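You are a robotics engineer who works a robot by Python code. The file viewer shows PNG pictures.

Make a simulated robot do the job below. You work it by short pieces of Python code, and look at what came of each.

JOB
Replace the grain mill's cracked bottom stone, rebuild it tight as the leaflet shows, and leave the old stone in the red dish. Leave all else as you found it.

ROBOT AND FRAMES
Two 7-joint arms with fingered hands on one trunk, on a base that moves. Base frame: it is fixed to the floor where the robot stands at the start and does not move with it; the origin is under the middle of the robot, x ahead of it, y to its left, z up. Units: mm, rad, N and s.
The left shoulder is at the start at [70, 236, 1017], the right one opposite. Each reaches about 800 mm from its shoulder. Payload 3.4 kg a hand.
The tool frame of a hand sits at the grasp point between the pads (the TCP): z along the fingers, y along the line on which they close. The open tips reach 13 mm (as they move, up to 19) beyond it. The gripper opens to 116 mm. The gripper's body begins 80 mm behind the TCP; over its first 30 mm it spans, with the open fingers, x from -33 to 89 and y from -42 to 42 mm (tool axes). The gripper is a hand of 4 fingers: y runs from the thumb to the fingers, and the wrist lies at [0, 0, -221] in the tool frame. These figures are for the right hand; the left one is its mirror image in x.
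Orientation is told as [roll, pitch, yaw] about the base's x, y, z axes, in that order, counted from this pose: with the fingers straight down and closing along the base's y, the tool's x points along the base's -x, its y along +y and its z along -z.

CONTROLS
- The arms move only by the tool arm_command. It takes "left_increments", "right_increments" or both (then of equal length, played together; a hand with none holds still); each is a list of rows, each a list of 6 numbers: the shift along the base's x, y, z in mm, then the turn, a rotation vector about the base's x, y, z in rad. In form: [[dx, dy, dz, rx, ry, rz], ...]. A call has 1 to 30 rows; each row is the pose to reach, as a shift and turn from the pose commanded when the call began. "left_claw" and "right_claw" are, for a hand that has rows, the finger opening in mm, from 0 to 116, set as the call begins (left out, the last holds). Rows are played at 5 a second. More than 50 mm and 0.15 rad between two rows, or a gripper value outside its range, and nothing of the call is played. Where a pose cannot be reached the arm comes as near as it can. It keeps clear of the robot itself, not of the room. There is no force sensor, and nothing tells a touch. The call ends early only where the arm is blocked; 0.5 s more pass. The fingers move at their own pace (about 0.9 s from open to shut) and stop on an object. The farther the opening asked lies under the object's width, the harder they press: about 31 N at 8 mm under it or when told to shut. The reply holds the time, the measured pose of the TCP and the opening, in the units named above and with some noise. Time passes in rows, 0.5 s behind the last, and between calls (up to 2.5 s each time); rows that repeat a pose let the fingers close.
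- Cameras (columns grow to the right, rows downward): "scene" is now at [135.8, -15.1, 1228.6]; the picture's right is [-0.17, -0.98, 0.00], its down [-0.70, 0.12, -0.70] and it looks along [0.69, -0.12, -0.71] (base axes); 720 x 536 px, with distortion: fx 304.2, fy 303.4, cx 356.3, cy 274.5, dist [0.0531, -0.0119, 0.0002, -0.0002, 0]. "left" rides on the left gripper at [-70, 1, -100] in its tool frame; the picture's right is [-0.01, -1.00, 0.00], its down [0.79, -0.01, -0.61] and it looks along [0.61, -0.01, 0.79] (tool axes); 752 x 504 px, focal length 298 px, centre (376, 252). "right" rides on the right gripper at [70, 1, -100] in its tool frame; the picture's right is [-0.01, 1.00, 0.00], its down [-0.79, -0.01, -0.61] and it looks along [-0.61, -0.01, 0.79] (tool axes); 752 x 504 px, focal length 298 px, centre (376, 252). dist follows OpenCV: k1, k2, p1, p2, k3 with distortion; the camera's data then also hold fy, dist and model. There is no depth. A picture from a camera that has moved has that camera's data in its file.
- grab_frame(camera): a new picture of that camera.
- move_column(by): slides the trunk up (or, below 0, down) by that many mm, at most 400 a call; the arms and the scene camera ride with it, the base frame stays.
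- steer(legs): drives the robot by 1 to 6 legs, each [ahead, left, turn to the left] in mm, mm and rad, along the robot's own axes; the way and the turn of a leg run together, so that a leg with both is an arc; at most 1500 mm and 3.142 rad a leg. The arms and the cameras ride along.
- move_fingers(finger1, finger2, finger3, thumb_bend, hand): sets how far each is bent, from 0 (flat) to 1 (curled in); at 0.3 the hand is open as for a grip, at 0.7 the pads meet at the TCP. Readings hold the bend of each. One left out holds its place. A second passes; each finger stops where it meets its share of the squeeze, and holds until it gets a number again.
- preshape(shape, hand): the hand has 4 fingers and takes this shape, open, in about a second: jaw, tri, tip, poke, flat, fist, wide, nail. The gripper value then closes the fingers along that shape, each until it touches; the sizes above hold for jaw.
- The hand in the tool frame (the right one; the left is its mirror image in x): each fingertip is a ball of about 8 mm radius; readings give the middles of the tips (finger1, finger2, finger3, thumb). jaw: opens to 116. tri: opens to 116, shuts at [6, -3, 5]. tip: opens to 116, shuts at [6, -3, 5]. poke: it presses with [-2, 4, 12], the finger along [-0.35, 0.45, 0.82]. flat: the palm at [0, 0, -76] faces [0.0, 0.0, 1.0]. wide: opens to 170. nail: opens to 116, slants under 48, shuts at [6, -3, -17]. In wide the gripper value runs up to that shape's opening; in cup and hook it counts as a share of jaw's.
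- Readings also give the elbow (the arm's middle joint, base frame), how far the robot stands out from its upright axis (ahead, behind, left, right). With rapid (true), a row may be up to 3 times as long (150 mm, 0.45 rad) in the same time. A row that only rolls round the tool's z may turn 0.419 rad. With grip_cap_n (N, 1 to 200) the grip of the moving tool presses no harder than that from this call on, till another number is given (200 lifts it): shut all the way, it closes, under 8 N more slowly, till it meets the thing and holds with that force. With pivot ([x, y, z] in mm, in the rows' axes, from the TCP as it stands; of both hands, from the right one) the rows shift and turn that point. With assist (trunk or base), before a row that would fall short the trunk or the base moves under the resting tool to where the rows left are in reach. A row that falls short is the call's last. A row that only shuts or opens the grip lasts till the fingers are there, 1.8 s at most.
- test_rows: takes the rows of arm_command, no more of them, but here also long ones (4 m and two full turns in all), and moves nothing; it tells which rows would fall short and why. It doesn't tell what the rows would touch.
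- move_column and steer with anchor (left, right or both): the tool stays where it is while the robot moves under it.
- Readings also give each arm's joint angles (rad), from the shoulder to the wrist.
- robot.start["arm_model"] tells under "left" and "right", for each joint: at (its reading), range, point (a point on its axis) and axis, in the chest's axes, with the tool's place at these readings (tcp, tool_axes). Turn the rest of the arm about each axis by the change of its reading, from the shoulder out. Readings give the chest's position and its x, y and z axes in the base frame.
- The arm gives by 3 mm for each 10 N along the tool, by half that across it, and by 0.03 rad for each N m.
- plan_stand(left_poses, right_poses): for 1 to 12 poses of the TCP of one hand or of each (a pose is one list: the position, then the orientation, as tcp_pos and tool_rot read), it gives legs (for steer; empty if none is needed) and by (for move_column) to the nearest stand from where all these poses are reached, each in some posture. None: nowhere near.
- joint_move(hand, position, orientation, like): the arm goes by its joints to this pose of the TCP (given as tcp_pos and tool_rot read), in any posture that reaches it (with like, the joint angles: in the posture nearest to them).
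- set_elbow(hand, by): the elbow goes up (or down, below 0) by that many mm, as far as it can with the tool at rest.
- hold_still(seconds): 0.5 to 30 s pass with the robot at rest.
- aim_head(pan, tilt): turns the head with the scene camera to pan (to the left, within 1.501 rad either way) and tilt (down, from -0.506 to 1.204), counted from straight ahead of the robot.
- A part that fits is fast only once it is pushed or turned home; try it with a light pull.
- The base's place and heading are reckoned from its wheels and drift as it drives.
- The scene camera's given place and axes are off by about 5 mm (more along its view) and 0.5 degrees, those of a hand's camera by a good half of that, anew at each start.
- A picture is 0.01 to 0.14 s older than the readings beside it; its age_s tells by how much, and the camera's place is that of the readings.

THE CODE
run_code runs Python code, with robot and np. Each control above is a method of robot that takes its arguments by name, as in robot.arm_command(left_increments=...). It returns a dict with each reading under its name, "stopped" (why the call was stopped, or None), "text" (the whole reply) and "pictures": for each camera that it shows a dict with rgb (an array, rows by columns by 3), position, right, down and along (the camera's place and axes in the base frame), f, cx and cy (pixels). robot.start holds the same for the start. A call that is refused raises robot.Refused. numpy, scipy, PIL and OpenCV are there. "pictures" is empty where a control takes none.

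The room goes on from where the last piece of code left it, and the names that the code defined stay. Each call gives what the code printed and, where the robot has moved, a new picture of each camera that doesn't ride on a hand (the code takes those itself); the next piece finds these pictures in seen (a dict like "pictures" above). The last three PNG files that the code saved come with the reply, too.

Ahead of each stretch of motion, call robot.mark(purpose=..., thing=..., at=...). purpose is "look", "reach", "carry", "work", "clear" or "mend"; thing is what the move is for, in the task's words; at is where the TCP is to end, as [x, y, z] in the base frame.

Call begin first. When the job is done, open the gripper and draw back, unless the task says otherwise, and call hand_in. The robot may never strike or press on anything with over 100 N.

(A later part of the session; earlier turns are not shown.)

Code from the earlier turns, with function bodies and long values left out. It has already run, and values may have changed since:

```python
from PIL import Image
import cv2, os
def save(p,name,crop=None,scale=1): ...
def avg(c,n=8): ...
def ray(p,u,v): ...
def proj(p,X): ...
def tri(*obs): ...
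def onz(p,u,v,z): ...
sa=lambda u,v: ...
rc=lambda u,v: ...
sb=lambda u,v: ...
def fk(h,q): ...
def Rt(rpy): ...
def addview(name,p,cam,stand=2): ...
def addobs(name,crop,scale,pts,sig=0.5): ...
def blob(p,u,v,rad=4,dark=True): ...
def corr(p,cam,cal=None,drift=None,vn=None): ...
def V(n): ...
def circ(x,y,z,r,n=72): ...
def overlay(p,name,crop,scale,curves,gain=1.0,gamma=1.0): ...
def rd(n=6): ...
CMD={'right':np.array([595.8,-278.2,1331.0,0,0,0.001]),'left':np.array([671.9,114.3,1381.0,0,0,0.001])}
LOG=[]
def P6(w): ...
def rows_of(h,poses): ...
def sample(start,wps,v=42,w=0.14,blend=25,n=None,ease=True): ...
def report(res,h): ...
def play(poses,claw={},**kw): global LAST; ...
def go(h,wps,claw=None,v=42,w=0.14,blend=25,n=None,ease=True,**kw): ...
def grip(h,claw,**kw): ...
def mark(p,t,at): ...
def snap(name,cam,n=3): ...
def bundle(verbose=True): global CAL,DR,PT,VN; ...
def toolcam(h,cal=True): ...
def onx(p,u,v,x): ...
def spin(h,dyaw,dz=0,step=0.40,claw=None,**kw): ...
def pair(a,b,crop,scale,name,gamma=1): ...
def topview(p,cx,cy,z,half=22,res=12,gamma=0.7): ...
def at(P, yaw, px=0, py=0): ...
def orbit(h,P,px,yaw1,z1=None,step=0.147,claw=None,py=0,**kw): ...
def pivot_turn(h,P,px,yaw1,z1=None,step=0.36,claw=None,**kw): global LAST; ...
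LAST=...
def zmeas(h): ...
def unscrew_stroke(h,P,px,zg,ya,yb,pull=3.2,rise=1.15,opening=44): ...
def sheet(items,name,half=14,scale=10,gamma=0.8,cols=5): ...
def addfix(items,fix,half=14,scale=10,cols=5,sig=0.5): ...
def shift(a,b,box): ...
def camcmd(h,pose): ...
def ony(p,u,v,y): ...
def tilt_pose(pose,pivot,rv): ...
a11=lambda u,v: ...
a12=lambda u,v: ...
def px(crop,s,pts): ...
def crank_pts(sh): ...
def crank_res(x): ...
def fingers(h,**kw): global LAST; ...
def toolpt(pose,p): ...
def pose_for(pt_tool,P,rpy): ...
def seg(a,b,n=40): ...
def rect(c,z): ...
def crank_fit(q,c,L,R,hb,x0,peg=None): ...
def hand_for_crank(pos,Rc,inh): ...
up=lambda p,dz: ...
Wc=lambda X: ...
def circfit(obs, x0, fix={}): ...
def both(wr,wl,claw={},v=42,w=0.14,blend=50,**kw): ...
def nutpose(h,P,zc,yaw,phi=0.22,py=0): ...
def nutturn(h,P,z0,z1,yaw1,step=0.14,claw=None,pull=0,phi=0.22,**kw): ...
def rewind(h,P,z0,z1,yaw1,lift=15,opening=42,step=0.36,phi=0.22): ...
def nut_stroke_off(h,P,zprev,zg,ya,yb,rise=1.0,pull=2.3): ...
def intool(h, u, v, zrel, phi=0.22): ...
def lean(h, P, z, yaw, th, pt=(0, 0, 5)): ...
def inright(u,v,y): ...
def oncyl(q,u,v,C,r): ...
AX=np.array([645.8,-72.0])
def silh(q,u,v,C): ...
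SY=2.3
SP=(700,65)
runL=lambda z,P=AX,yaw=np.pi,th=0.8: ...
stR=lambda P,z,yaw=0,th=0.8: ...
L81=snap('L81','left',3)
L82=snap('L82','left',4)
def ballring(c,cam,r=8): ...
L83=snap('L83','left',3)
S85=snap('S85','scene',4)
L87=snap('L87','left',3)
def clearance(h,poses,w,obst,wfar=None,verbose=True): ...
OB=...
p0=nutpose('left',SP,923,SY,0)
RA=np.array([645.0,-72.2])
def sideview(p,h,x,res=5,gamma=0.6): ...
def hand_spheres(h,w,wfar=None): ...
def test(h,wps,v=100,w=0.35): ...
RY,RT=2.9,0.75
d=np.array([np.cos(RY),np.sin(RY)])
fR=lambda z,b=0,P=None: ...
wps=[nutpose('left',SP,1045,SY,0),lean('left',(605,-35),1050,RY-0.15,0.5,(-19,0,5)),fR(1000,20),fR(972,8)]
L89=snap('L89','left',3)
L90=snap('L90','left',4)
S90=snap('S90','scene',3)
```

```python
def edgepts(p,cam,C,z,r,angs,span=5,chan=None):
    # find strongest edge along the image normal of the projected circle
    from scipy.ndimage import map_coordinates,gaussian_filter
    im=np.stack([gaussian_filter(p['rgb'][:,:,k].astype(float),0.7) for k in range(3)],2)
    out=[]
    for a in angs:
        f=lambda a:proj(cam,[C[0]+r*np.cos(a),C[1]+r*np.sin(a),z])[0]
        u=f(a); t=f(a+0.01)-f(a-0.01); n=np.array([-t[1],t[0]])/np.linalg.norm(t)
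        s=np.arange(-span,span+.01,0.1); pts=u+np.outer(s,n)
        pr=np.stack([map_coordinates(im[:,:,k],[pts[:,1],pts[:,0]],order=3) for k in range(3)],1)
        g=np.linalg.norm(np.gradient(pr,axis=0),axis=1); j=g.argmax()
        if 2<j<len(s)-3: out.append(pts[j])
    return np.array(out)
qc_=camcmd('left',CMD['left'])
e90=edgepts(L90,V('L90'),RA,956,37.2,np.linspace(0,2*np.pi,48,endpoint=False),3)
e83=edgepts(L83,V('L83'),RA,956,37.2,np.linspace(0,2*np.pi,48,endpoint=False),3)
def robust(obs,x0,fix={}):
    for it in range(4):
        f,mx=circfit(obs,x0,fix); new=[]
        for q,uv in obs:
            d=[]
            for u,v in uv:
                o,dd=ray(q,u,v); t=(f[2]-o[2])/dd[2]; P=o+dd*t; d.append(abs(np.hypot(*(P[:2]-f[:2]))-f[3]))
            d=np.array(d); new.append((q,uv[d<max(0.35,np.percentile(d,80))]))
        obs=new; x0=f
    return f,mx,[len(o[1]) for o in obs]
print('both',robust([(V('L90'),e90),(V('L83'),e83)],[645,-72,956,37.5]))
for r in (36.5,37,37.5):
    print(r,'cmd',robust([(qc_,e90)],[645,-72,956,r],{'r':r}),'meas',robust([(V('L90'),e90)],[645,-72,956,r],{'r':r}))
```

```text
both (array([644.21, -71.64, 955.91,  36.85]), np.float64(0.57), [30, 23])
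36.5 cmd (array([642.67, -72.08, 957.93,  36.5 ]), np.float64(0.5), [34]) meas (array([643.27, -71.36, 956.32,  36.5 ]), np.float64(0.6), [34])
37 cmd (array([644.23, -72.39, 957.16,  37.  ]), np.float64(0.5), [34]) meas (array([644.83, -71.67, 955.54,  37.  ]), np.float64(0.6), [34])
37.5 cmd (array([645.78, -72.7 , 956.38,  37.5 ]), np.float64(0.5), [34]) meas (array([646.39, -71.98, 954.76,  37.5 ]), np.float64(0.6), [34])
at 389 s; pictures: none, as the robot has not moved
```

```python
RA=np.array([644.4,-72.4])
g=fR(948.8)
mark('reach','runner stone',g)
go('left',[fR(958,1),g],v=12,blend=8)
L91=snap('L91','left',3)
grip('left',64)
print(LAST['left_fingertips'])
L92=snap('L92','left',4)
pair(L91,L92,(226,100,546,400),1.7,'l.png',0.75)
```

```text
left t=390.4 cmd=[654.6 -74.9 965.4] yaw=2.900 err=[ 0.2 -1.2  1.3] rerr=[ 0.001  0.001 -0.001] w=89.9 q7=3.012 stop=None
left t=391.8 cmd=[654.6 -74.9 965.4] yaw=2.900 err=[ 0.4 -1.1  1.3] rerr=[ 0.001  0.001 -0.001] w=56.3 q7=3.012 stop=None
[[-19.5, 41.8, 5.1], [19.3, 23.6, 3.2], [19.0, -24.4, 3.2], [-19.5, -41.3, 4.0]]
at 392 s; pictures: scene, l.png
```

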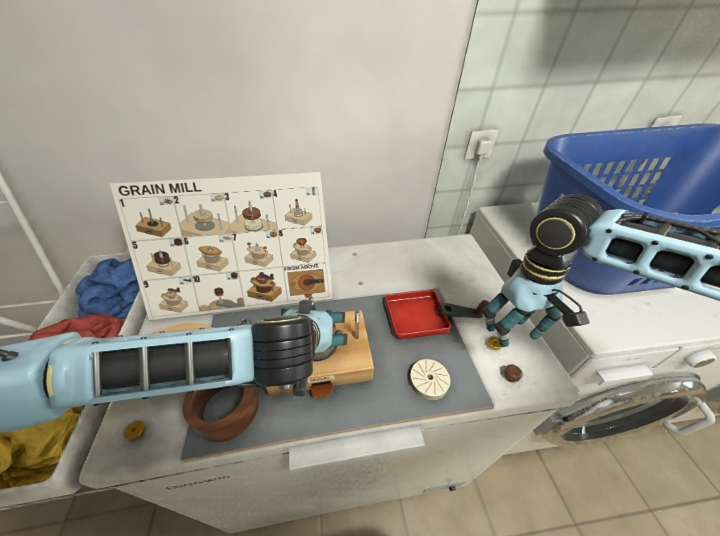

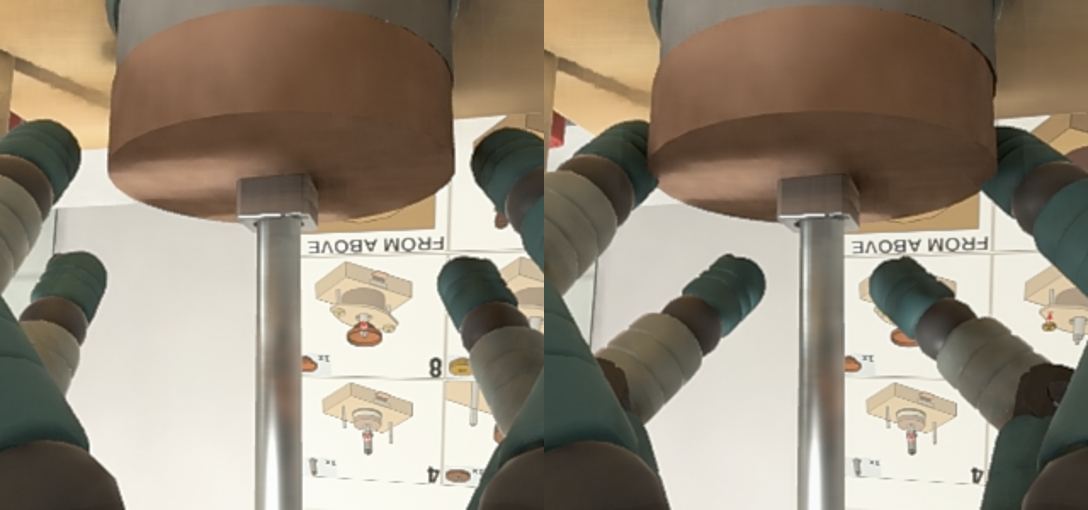

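```python
HOLD=runL(1015,(655,115),1.6,RT)
mark('carry','runner stone',HOLD)
go('left',[fR(1078)],v=20)
L93=snap('L93','left',4); S93=snap('S93','scene',3); R93=snap('R93','right',3)
pair(L92,L93,(226,60,546,360),1.7,'l.png',0.75)
print(LAST['left_fingertips'],LAST['left_joint angles'])
print(shift(L92,L93,(340,190,440,240)))
```

```text
left t=394.6 cmd=[ 654.6  -74.9 1094.6] yaw=2.900 err=[ 1.9 -0.7  1.2] rerr=[ 0.001  0.001 -0.001] w=63.1 q7=2.897 stop=None
[[-18.7, 40.7, 5.4], [19.0, 40.4, 5.2], [19.1, -39.3, 5.3], [-19.1, -39.8, 4.2]] [1.456, 0.482, -1.4, 2.115, -2.334, 1.555, 2.897]
None
at 395 s; pictures: scene, l.png
```

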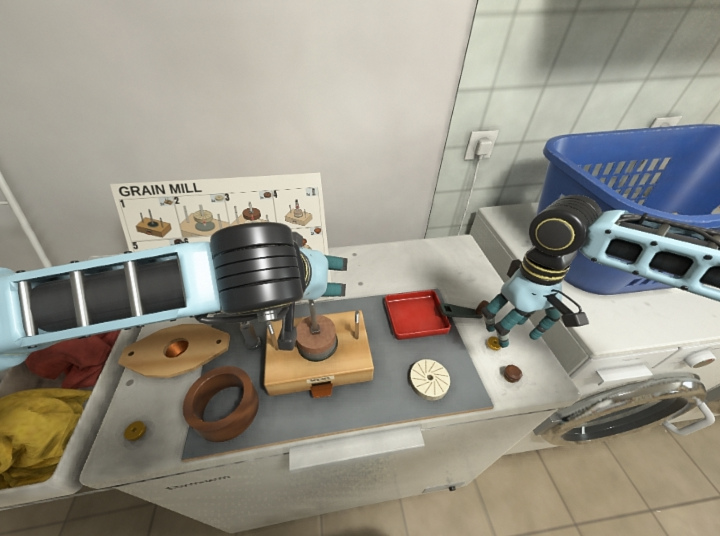

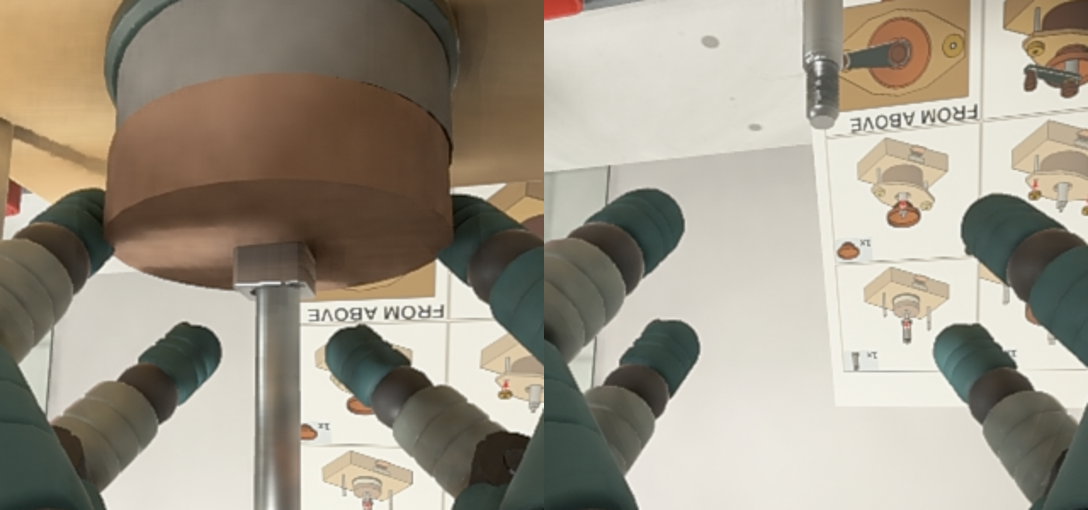

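```python
pair(S85,S93,(270,290,380,400),5,'s.png',0.8)
print(shift(S85,S93,(295,318,340,365)),shift(S85,S93,(335,360,378,395)))
from scipy.ndimage import map_coordinates
def width_at(p,cam,C,z,half=9):
    d=np.array([C[0],C[1],z])-cam['position']; n=np.cross(d,[0,0,1]); n/=np.linalg.norm(n)
    s=np.arange(-half,half,0.05); uv=proj(cam,np.array([C[0],C[1],z])+np.outer(s,n))
    pr=np.stack([map_coordinates(p['rgb'][:,:,k].astype(float),[uv[:,1],uv[:,0]],order=3) for k in range(3)],1)
    g=np.linalg.norm(np.gradient(pr,axis=0),axis=1)
    from scipy.signal import find_peaks
    pk,_=find_peaks(g,height=g.max()*0.25); return s[pk].round(2)
for z in (975,985,1000): print(z,width_at(L91,V('L91'),AX,z),width_at(L90,V('L90'),AX,z))
for z in (1030,1035,1040,1045,1050): print(z,width_at(L93,V('L93'),AX,z))
overlay(V('L93'),'l.png',(350,20,430,150),7,[circ(*AX,1052.5,3.3),circ(*AX,1050,4),circ(*AX,1036,5)],gamma=0.75)
Image.fromarray(np.hstack([topview(V('R80'),556.8,-280.3,876.3,45,6,1.0),topview(V('R93'),556.8,-280.3,876.3,15,18,1.0)])).save('r.png')
```

```text
(array([-0.14, -1.36], dtype=float32), 0.943) (array([ 0.17, -1.27], dtype=float32), 0.964)
975 [-4.8   3.35  3.95  4.9 ] [2.2  4.05 4.75]
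985 [-4.75  3.3   3.95  4.85] [-5.    2.2   3.3   3.95  4.8 ]
1000 [-4.9   3.2   3.75  5.05] [-4.95  3.2   3.85  4.9 ]
1030 [-5.5   4.    4.85]
1035 [-6.55 -5.8  -5.05  0.8   1.85  2.55  3.5   4.8 ]
1040 [-4.15  0.6   1.2   3.7 ]
1045 [-4.05  0.5   1.2   3.85]
1050 [-4.05  1.9   2.75  3.8 ]
at 395 s; pictures: s.png, l.png, r.png
```

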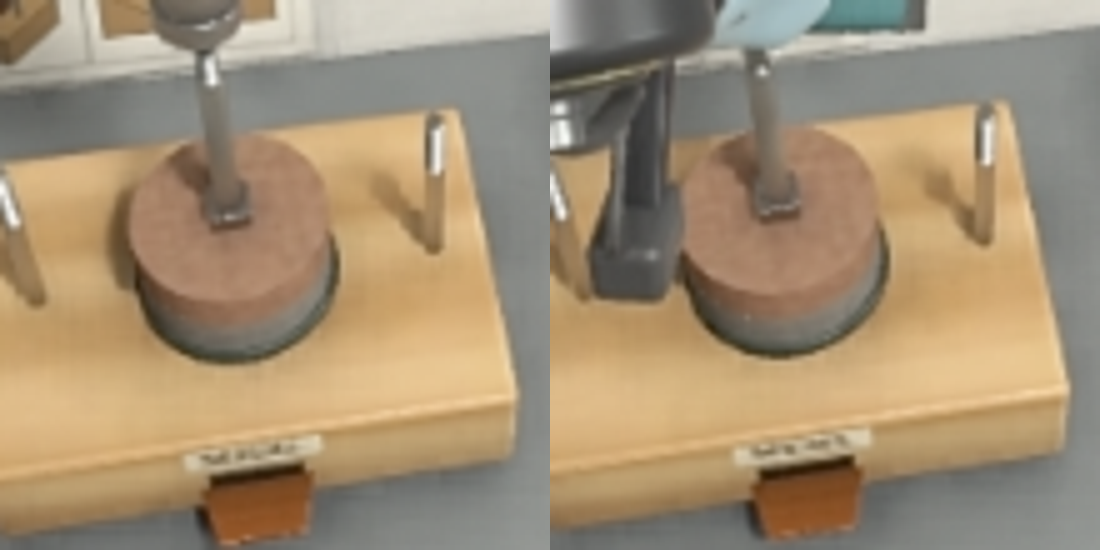

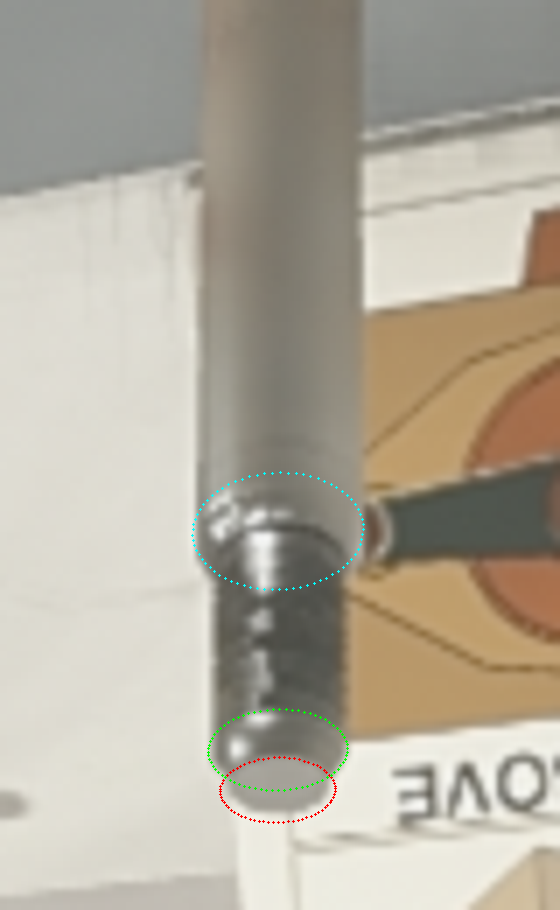

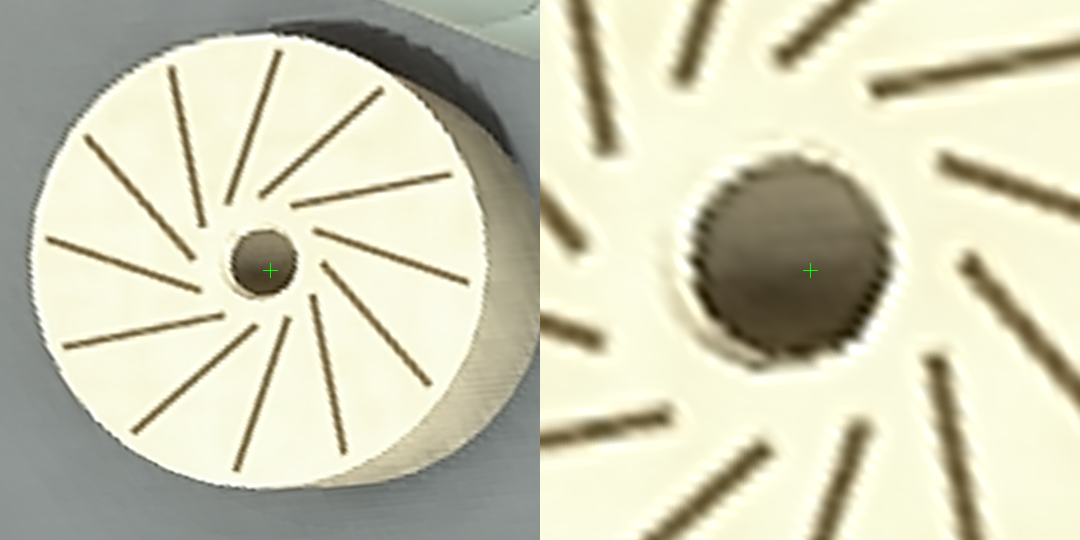

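```python
g=fR(948.8); qg=camcmd('left',g)
for nm,P in (('L91',L91),('L92',L92)):
    e=edgepts(P,qg,RA,955,37,np.linspace(0,2*np.pi,60,endpoint=False),4)
    print(nm,robust([(qg,e)],[645,-72,956,37],{'r':37}),robust([(qg,e)],[645,-72,956,37],{'r':36.85}))
    print('  spindle',[width_at(P,qg,RA,z) for z in (975,1000)])
f=robust([(qg,edgepts(L92,qg,RA,955,37,np.linspace(0,2*np.pi,60,endpoint=False),4))],[645,-72,956,37],{'r':37})[0]
tips=[toolpt(g,t) for t in [[-19.5, 41.8, 5.1],[-19.5, -41.3, 4.0]]]
print(tips)
overlay(dict(qg,rgb=L92['rgb']),'l.png',(246,70,536,270),3.6,[circ(f[0],f[1],f[2],37),circ(f[0],f[1],f[2]-18,37),ballring(tips[0],qg),ballring(tips[1],qg)],gamma=0.6)
for c,r in LOG[-8:]: print(r['clock'],r['left_gripper_width'],r['left_bend'],r['left_fingertips'])
print(LOG[-1][1]['text'])
```

```text
L91 (array([643.72, -72.42, 956.05,  37.  ]), np.float64(0.84), [43]) (array([643.28, -72.33, 956.19,  36.85]), np.float64(0.84), [43])
  spindle [array([-4.7 ,  3.45,  4.05,  5.  ]), array([-4.8 ,  3.25,  3.75,  5.05])]
L92 (array([643.3 , -72.92, 956.15,  37.  ]), np.float64(1.2), [33]) (array([642.87, -72.83, 956.29,  36.85]), np.float64(1.2), [33])
  spindle [array([-4.6 ,  2.7 ,  3.55,  4.35,  5.3 ]), array([-4.55,  5.15])]
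[array([ 634.1103, -112.9148,  948.386 ]), array([653.2639, -32.0488, 949.1909])]
383.7 16.6 [0.74, 0.65, 0.65, 0.66] [[-18.8, 2.6, -1.4], [19.6, 16.0, 4.0], [19.1, -15.2, 4.3], [-17.4, -7.7, 1.5]]
384.2 16.6 [0.74, 0.65, 0.65, 0.66] [[-18.8, 2.6, -1.4], [19.6, 16.0, 4.0], [19.1, -15.2, 4.3], [-17.4, -7.7, 1.5]]
385.1 41.0 [0.57, 0.56, 0.56, 0.56] [[-18.8, 27.8, 3.2], [18.4, 29.6, 5.1], [18.6, -30.1, 4.4], [-18.0, -27.8, 3.8]]
386.2 40.9 [0.56, 0.56, 0.56, 0.56] [[-18.8, 27.8, 3.2], [18.8, 27.8, 5.7], [19.5, -27.7, 5.0], [-18.0, -27.8, 3.8]]
389.0 89.9 [0.39, 0.39, 0.39, 0.39] [[-18.7, 53.3, 4.9], [19.1, 53.5, 5.0], [19.1, -53.3, 4.7], [-17.8, -52.4, 5.2]]
390.4 89.9 [0.39, 0.39, 0.39, 0.39] [[-18.7, 53.3, 4.9], [19.1, 53.5, 5.0], [19.1, -53.3, 4.7], [-17.8, -52.4, 5.2]]
391.8 56.3 [0.46, 0.6, 0.6, 0.48] [[-19.5, 41.8, 5.1], [19.3, 23.6, 3.2], [19.0, -24.4, 3.2], [-19.5, -41.3, 4.0]]
394.6 63.1 [0.48, 0.48, 0.48, 0.48] [[-18.7, 40.7, 5.4], [19.0, 40.4, 5.2], [19.1, -39.3, 5.3], [-19.1, -39.8, 4.2]]
clock: 394.6
left_tcp_pos: [656.5, -75.6, 1095.8]
left_tool_rot: [-0.001, 0.749, 2.898]
left_gripper_width: 63.1
left_shape: jaw
left_bend: [0.48, 0.48, 0.48, 0.48]
left_fingertips: [[-18.7, 40.7, 5.4], [19.0, 40.4, 5.2], [19.1, -39.3, 5.3], [-19.1, -39.8, 4.2]]
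left_joint angles: [1.456, 0.482, -1.4, 2.115, -2.334, 1.555, 2.897]
left_elbow: [492.6, 261.6, 1211.3]
right_tcp_pos: [581.4, -431.6, 966.1]
right_tool_rot: [0.002, 0.099, 0.099]
right_gripper_width: 46.0
right_shape: jaw
right_bend: [0.54, 0.54, 0.54, 0.54]
right_fingertips: [[19.1, 31.3, 5.0], [-19.7, 30.6, 4.3], [-19.2, -30.8, 5.2], [18.8, -30.5, 5.1]]
right_joint angles: [1.634, 1.321, -1.792, 1.899, 1.58, -1.501, -1.094]
right_elbow: [334.1, -569.4, 1239.1]
left joints allow a turn about the tool's z of: [6.283, -0.524]
trunk travel left (down, up): [-743.0, 197.0]
robot x, y, heading: [172.8, -76.2, 0.0]
stands out: [526.0, 263.0, 397.0, 561.0]
chest position: [171.0, -76.5, 1237.9]
chest axes: [[1.0, 0.001, -0.0025], [-0.001, 1.0, 0.0011], [0.0025, -0.0011, 1.0]]
head pan, tilt: [-0.176, 0.787]
at 395 s; pictures: l.png
```

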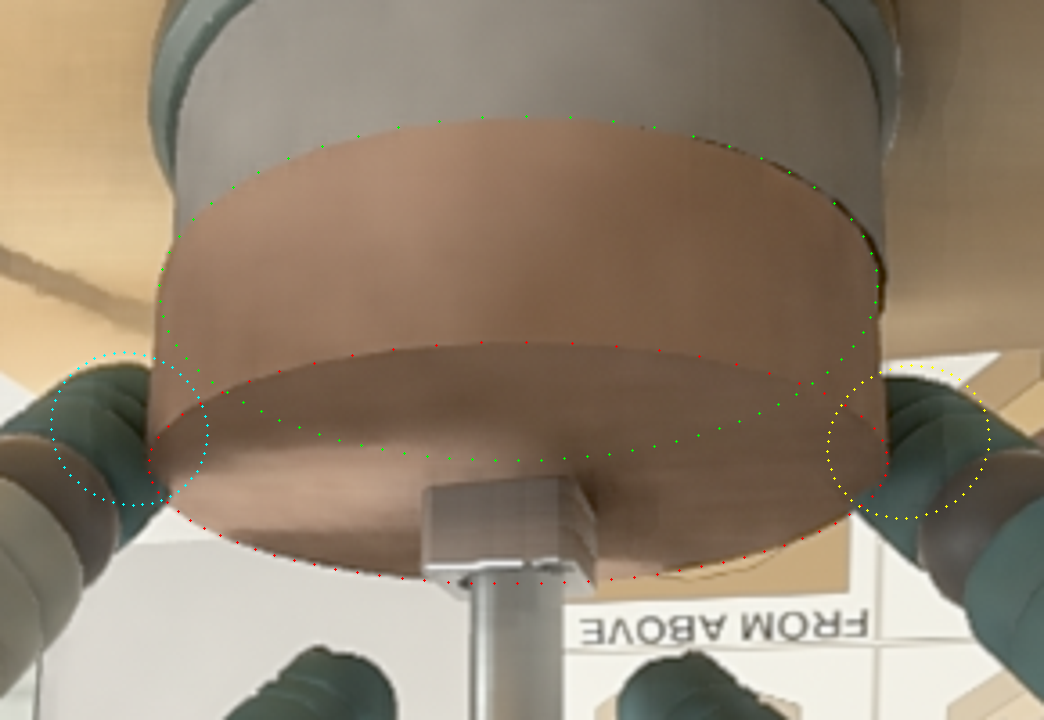

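```python
RA=np.array([643.7,-72.4])
g=fR(945.8)
mark('mend','runner stone',g)
go('left',[fR(990,2),g],claw=90,v=30,blend=15)
L94=snap('L94','left',3)
qg=camcmd('left',g)
print(robust([(qg,edgepts(L94,qg,RA,955.5,37,np.linspace(0,2*np.pi,60,endpoint=False),4))],[645,-72,956,37],{'r':37}),width_at(L94,qg,RA,985))
print(LAST['chest position'])
save(L94,'l.png',(226,80,546,330),3)
```

```text
left t=396.5 cmd=[653.9 -74.9 962.4] yaw=2.900 err=[ 0.1  0.1 -0.5] rerr=[0.002 0.    0.   ] w=89.1 q7=3.011 stop=None
(array([643.92, -73.04, 956.42,  37.  ]), np.float64(1.05), [30]) [-3.85  4.15  4.9   5.9 ]
[172.3, -76.5, 1235.5]
at 397 s; pictures: scene, l.png
```

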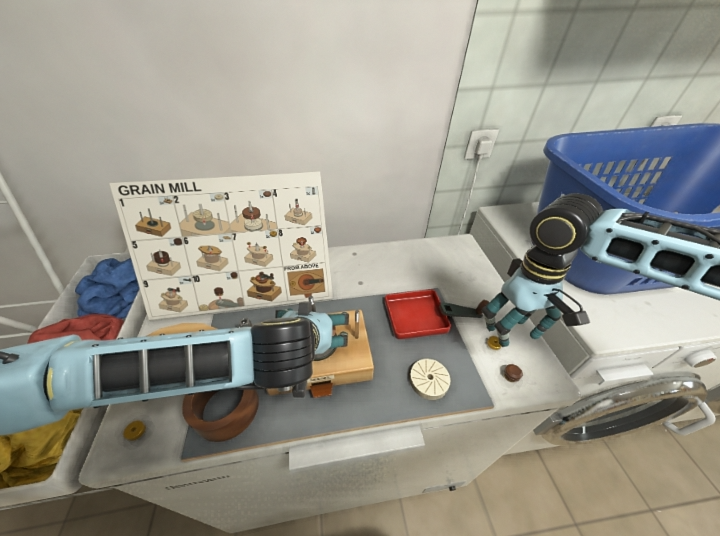

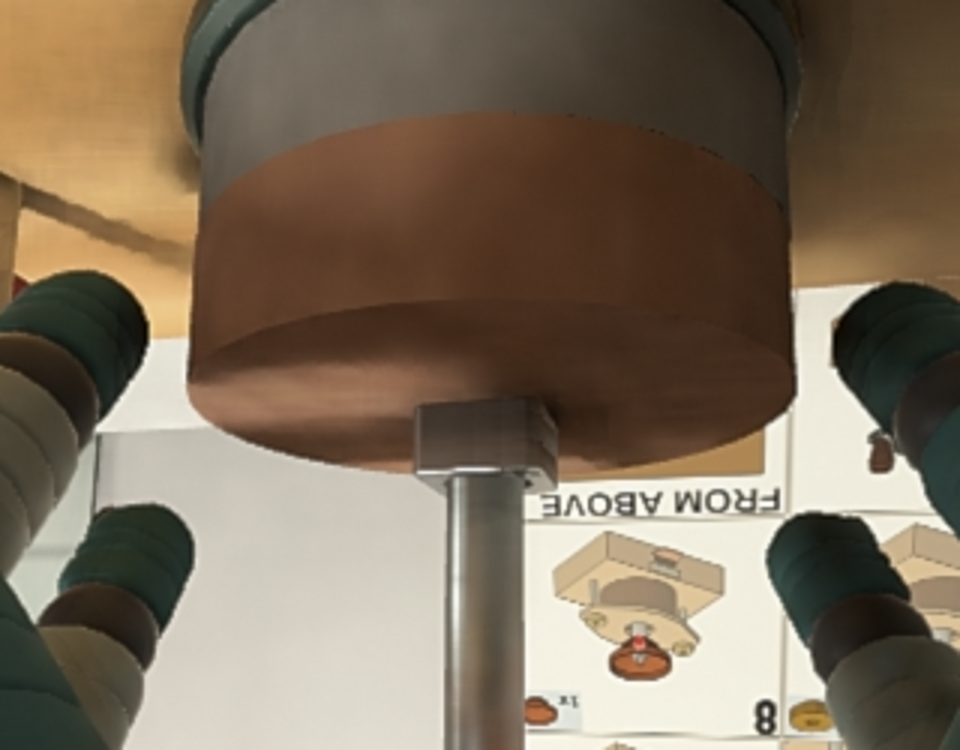

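```python
RA=np.array([643.7,-73.1])
g=fR(945.8)
mark('mend','runner stone',fR(965))
play({'left':[g]},{'left':0})
print(LAST['left_fingertips'],LAST['left_bend'])
L95=snap('L95','left',3)
go('left',[fR(962)],v=5,ease=False)
print(LAST['left_fingertips'],LAST['left_bend'])
L96=snap('L96','left',3)
pair(L95,L96,(226,60,546,360),1.7,'l.png',0.75)
print(shift(L95,L96,(340,160,440,235)))
```

```text
left t=398.1 cmd=[653.9 -75.6 962.4] yaw=2.900 err=[ 0.1  0.9 -0.4] rerr=[ 0.001  0.001 -0.001] w=65.2 q7=3.011 stop=None
[[-18.6, 45.1, 4.4], [19.1, 35.4, 5.0], [19.5, -36.8, 4.5], [-19.5, -42.6, 4.0]] [0.44, 0.51, 0.51, 0.47]
left t=399.5 cmd=[653.9 -75.6 978.6] yaw=2.900 err=[0.3 1.  1.9] rerr=[ 0.001  0.001 -0.001] w=50.7 q7=2.995 stop=None
[[-18.6, 45.1, 4.4], [18.6, 14.3, 5.9], [18.9, -14.9, 5.0], [-19.5, -42.6, 4.0]] [0.44, 0.65, 0.65, 0.46]
(array([-25.01,   4.01], dtype=float32), 0.347)
at 400 s; pictures: scene, l.png
```

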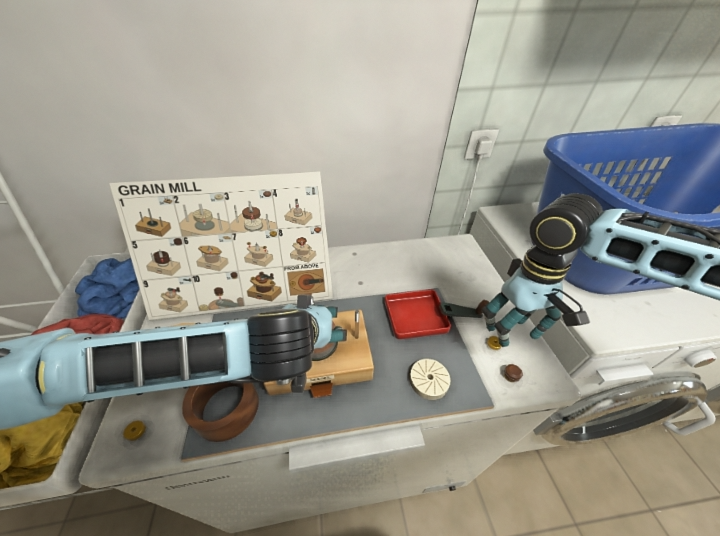

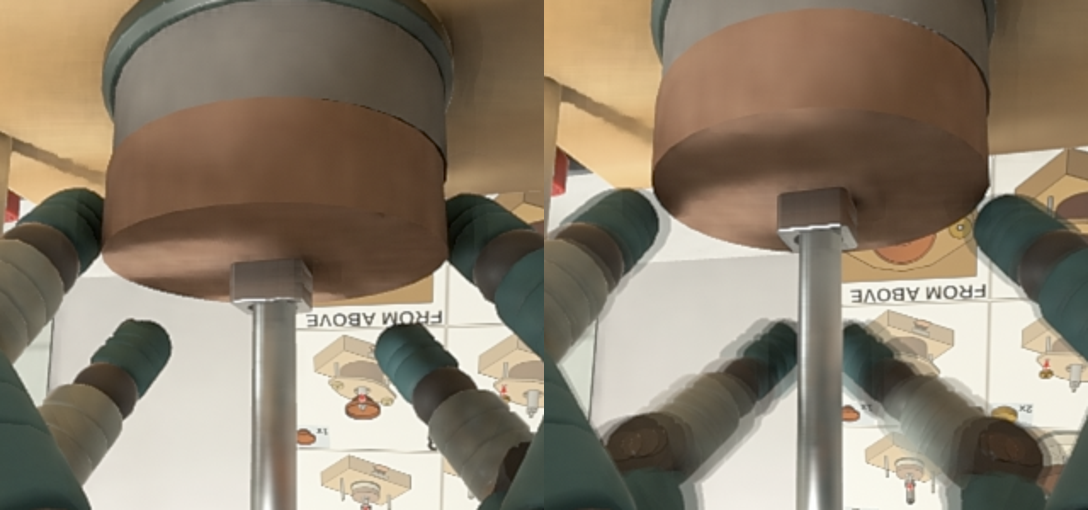

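```python
L97=snap('L97','left',1)
mark('mend','runner stone',g)
play({'left':[fR(962),fR(962),fR(962),fR(958),fR(951),fR(947),g]},{'left':90})
print(LAST['left_fingertips'],LAST['left_bend'])
L98=snap('L98','left',3)
qg=camcmd('left',g)
print(robust([(qg,edgepts(L98,qg,RA,955.5,37,np.linspace(0,2*np.pi,60,endpoint=False),4))],[645,-72,956,37],{'r':37}),width_at(L98,qg,RA,985))
fingers('left',finger1=0.7,thumb_bend=0.7)
L99=snap('L99','left',3)
pair(L97,L99,(226,60,546,360),1.7,'l.png',0.75)
```

```text
left t=402.4 cmd=[653.9 -75.6 962.4] yaw=2.900 err=[-0.4 -0.3  0.8] rerr=[ 0.001  0.001 -0.001] w=91.7 q7=3.004 stop=None
[[-19.3, 52.0, 4.6], [19.4, 53.5, 4.9], [18.4, -52.4, 5.0], [-19.3, -52.8, 5.6]] [0.39, 0.39, 0.39, 0.38]
(array([644.09, -74.05, 955.9 ,  37.  ]), np.float64(0.81), [41]) [-4.25  3.65  4.25  5.25]
left t=403.5 cmd=[653.9 -75.6 962.4] yaw=2.900 err=[0.4 4.4 1.9] rerr=[0.008 0.    0.003] w=67.6 q7=3.0 stop=None
  tips [[-18.8, 46.7, 6.3], [19.4, 53.5, 4.9], [18.4, -52.4, 5.0], [-17.8, -36.1, 7.8]] [0.43, 0.39, 0.39, 0.39]
at 403 s; pictures: scene, l.png
```

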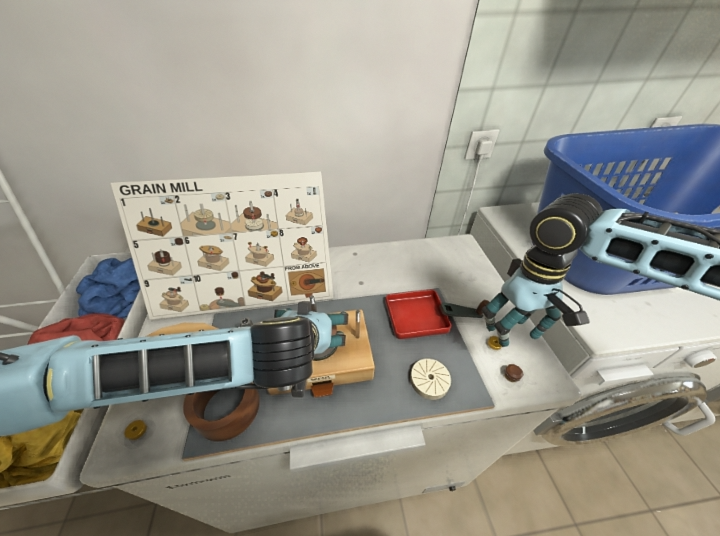

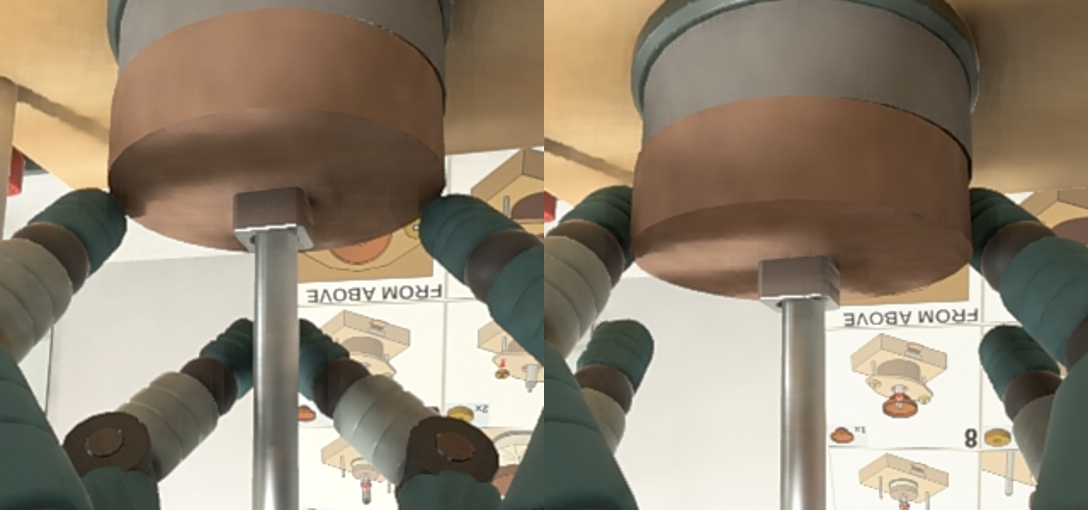

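```python
S99=snap('S99','scene',4)
for nm,box in (('mill right',(345,355,380,392)),('spout',(305,380,340,404)),('new stone',(405,355,455,405)),('dish',(380,288,450,342)),('housing',(180,400,260,445))):
    print(nm,shift(S93,S99,box),shift(S90,S99,box))
pair(S90,S99,(270,290,400,420),4,'s.png',0.8)
```

```text
mill right (array([ 0.84, -0.77], dtype=float32), 0.997) (array([ 0.81, -0.44], dtype=float32), 0.923)
spout (array([ 0.82, -0.87], dtype=float32), 0.985) (array([ 0.97, -0.59], dtype=float32), 0.988)
new stone (array([ 0.81, -0.71], dtype=float32), 0.998) (array([ 0.74, -0.42], dtype=float32), 0.986)
dish (array([ 0.71, -0.58], dtype=float32), 0.995) (array([ 0.6 , -0.24], dtype=float32), 0.982)
housing (array([ 0.48, -0.96], dtype=float32), 0.939) (array([ 0.88, -0.8 ], dtype=float32), 0.995)
at 403 s; pictures: s.png
```

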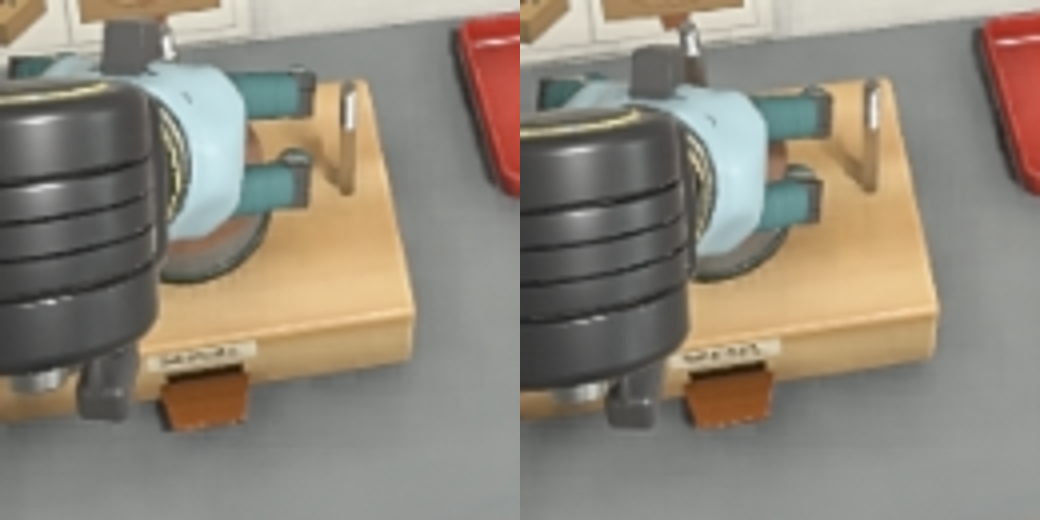

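```python
RA=np.array([643.8,-73.4]); g=fR(945.8)
mark('mend','runner stone',g)
play({'left':[g]},{'left':86})
print(LAST['left_fingertips'],LAST['left_bend'])
play({'left':[g]*13},{'left':0})
print(LAST['left_fingertips'],LAST['left_bend'])
L100=snap('L100','left',3)
save(L100,'l.png',(226,80,546,380),3)
qg=camcmd('left',g)
print(robust([(qg,edgepts(L100,qg,RA,955.5,37,np.linspace(0,2*np.pi,60,endpoint=False),4))],[645,-72,956,37],{'r':37}),width_at(L100,qg,RA,985))
```

```text
left t=404.5 cmd=[654.  -75.9 962.4] yaw=2.900 err=[ 0.5 -0.9 -0.1] rerr=[ 0.001 -0.001 -0.003] w=63.5 q7=3.005 stop=None
[[-19.0, 43.2, 5.4], [19.3, 34.1, 5.4], [19.3, -34.4, 5.6], [-17.9, -42.7, 4.5]] [0.46, 0.52, 0.52, 0.47]
left t=407.4 cmd=[654.  -75.9 962.4] yaw=2.900 err=[1.7 0.1 0.6] rerr=[ 0.001 -0.001 -0.003] w=49.1 q7=3.004 stop=None
[[-18.5, 42.1, 5.0], [18.4, 5.3, -3.3], [18.1, -4.6, -3.1], [-18.0, -39.5, 4.8]] [0.47, 0.73, 0.73, 0.48]
(array([641.56, -73.26, 957.47,  37.  ]), np.float64(3.45), [15]) [-3.9   4.15  5.  ]
at 407 s; pictures: scene, l.png
```

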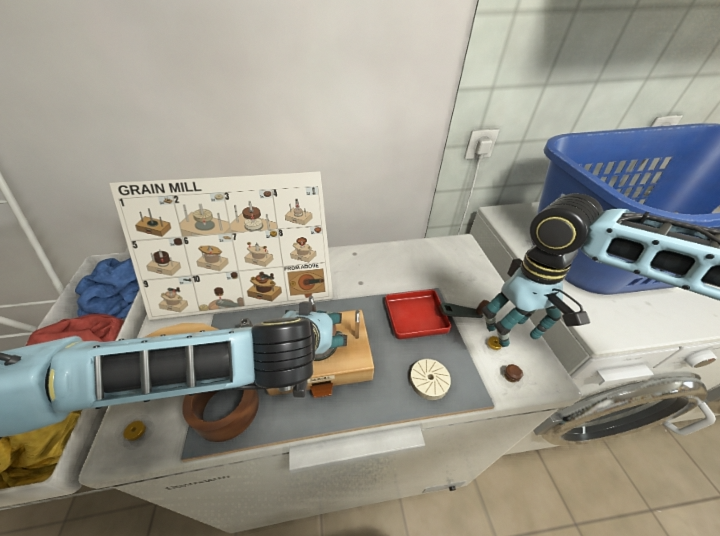

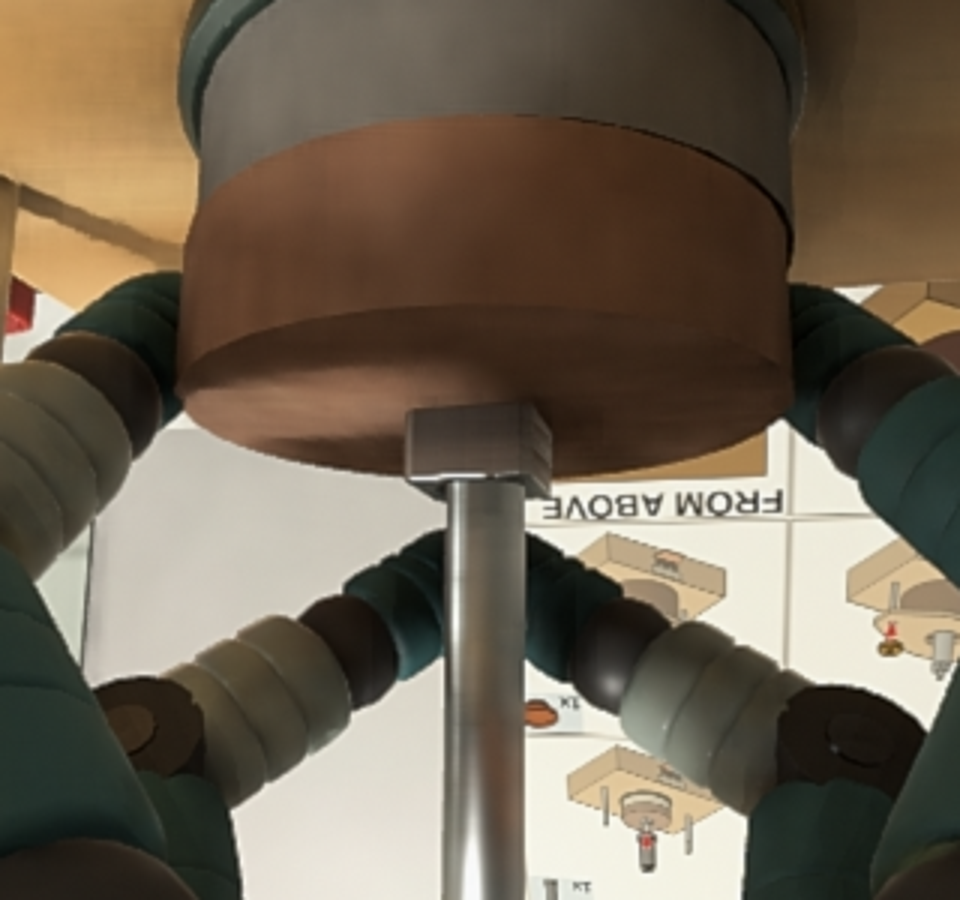

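```python
mark('carry','runner stone',HOLD)
go('left',[fR(964)],v=6,ease=False)
print(LAST['left_fingertips'],LAST['left_bend'])
L101=snap('L101','left',3)
pair(L100,L101,(226,60,546,360),1.7,'l.png',0.75)
print(shift(L100,L101,(340,160,440,235)),width_at(L101,camcmd('left',CMD['left']),RA,1000))
```

```text
left t=408.7 cmd=[654.  -75.9 980.6] yaw=2.900 err=[ 0.6  0.4 -2.3] rerr=[ 0.002 -0.002 -0.003] w=49.1 q7=2.986 stop=None
[[-18.5, 42.1, 5.0], [18.4, 5.3, -3.3], [18.1, -4.6, -3.1], [-18.0, -39.5, 4.8]] [0.47, 0.73, 0.73, 0.48]
(array([0.02, 0.27], dtype=float32), 0.987) [-3.95  4.15  4.95  7.05]
at 409 s; pictures: scene, l.png
```

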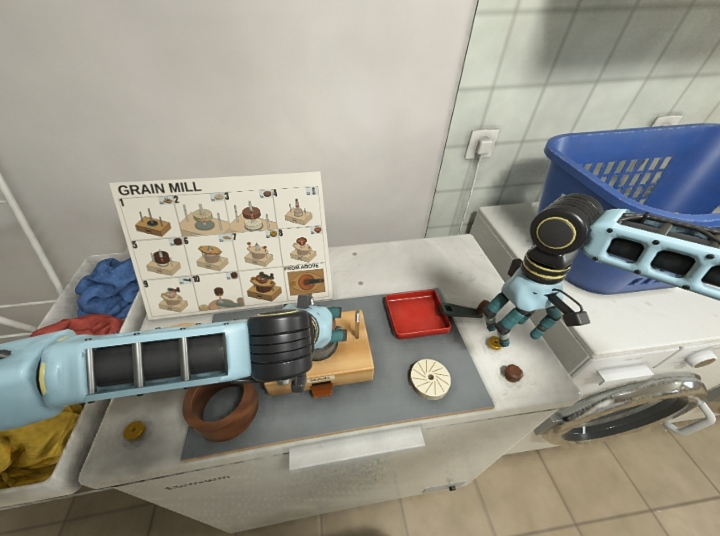

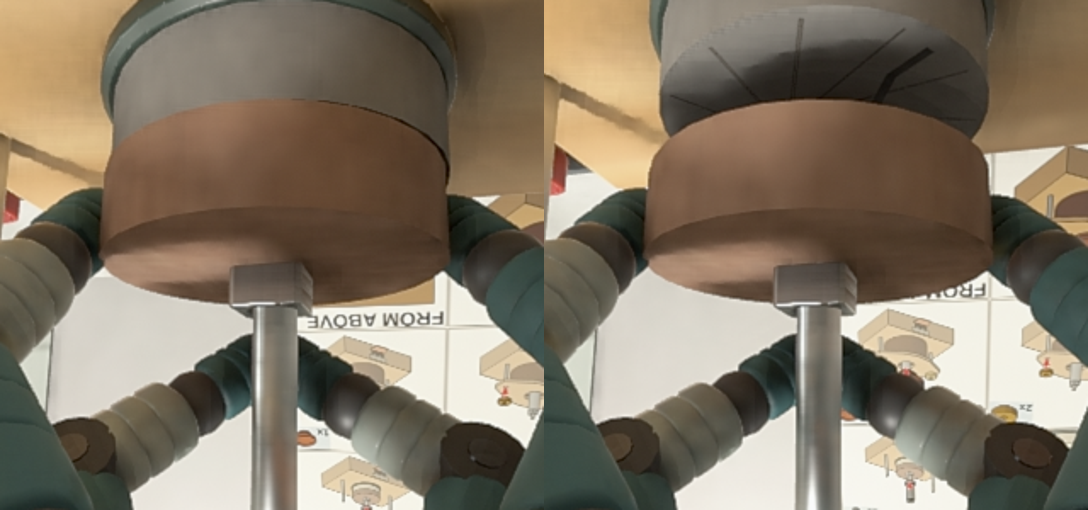

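```python
RA=np.array([643.4,-72.7])
go('left',[fR(1074)],v=14)
print(LAST['left_fingertips'],LAST['left_bend'])
L102=snap('L102','left',4); S102=snap('S102','scene',4)
pair(L101,L102,(226,20,546,340),1.7,'l.png',0.75)
print(shift(L101,L102,(340,160,440,235)),width_at(L102,camcmd('left',CMD['left']),RA,1025))
save(S102,'s.png',(260,260,400,410),6)
```

```text
left t=411.2 cmd=[ 653.6  -75.2 1090.6] yaw=2.900 err=[ 0.5 -0.4  1.4] rerr=[ 0.001 -0.001 -0.003] w=49.1 q7=2.906 stop=None
[[-18.5, 42.1, 5.0], [18.4, 5.3, -3.3], [18.1, -4.6, -3.1], [-18.0, -39.5, 4.8]] [0.47, 0.73, 0.73, 0.48]
(array([-0.5 ,  1.46], dtype=float32), 0.939) [-8.5   5.25]
at 411 s; pictures: scene, l.png, s.png
```

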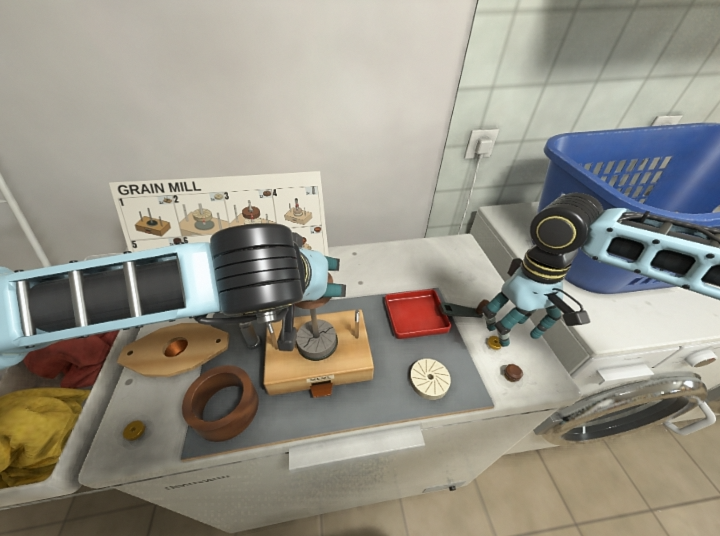

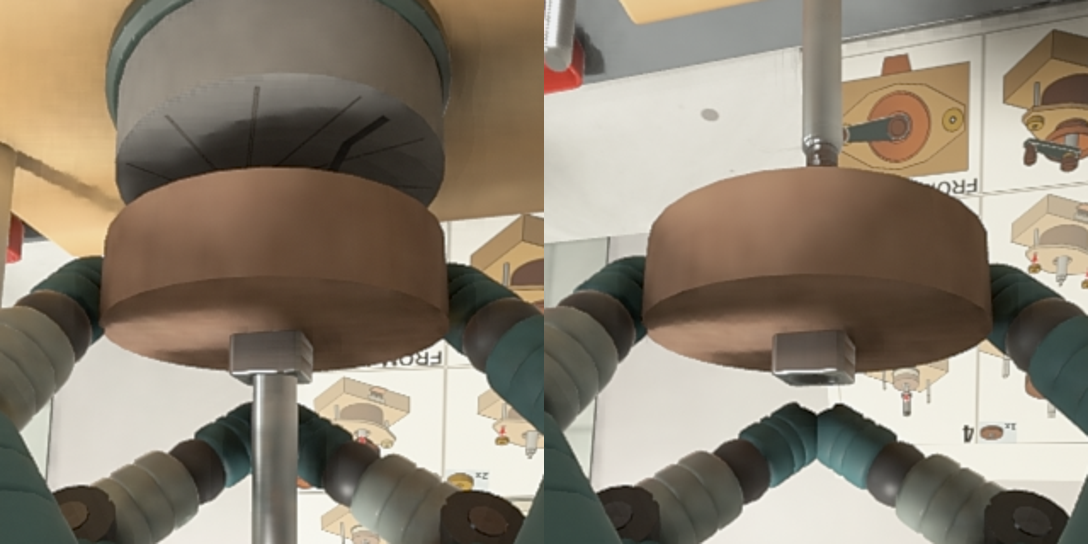

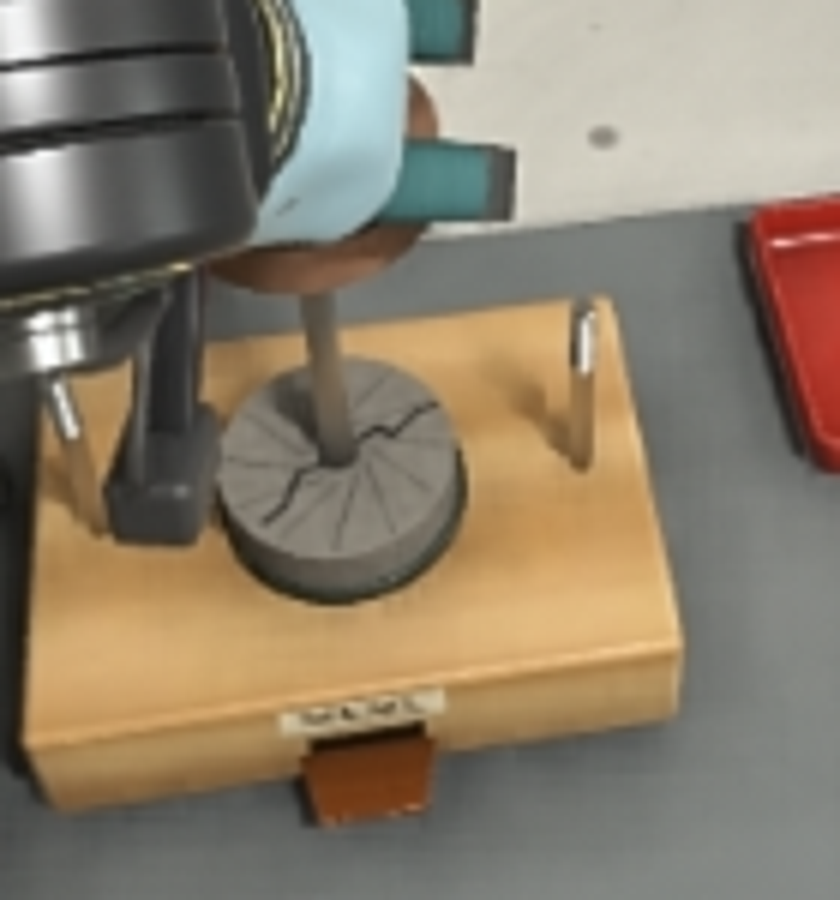

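```python
def grid(im,cx,cy,half,res,step=20):
    im=np.ascontiguousarray(im)
    for x in range(int(np.ceil((cx-half)/step))*step,int(cx+half),step):
        r=int((cx+half-x)*res); 
        if 0<=r<im.shape[0]: im[r,::5]=(255,255,0); cv2.putText(im,str(x),(0,r),0,0.4,(255,255,255),1)
    for y in range(int(np.ceil((cy-half)/step))*step,int(cy+half),step):
        c=int((cy+half-y)*res)
        if 0<=c<im.shape[1]: im[::5,c]=(255,255,0); cv2.putText(im,str(y),(c-14,12),0,0.4,(255,255,255),1)
    return im
ims=[grid(topview(V(n),712,-320,880,90,3,0.8),712,-320,90,3) for n in ('S102','R35','R36','R39')]
Image.fromarray(np.vstack([np.hstack(ims[:2]),np.hstack(ims[2:])])).save('r.png')
for n in ('R35','R36','R39','R43','R45','R1','R2','R3'): print(n,V(n)['position'].round())
```

```text
R35 [ 691. -372.  999.]
R36 [ 691. -369.  992.]
R39 [ 692. -244. 1150.]
R43 [ 706. -168. 1151.]
R45 [ 709. -159. 1111.]
R1 [ 364. -202. 1430.]
R2 [ 529. -278. 1431.]
R3 [ 625. -100. 1314.]
at 411 s; pictures: r.png
```

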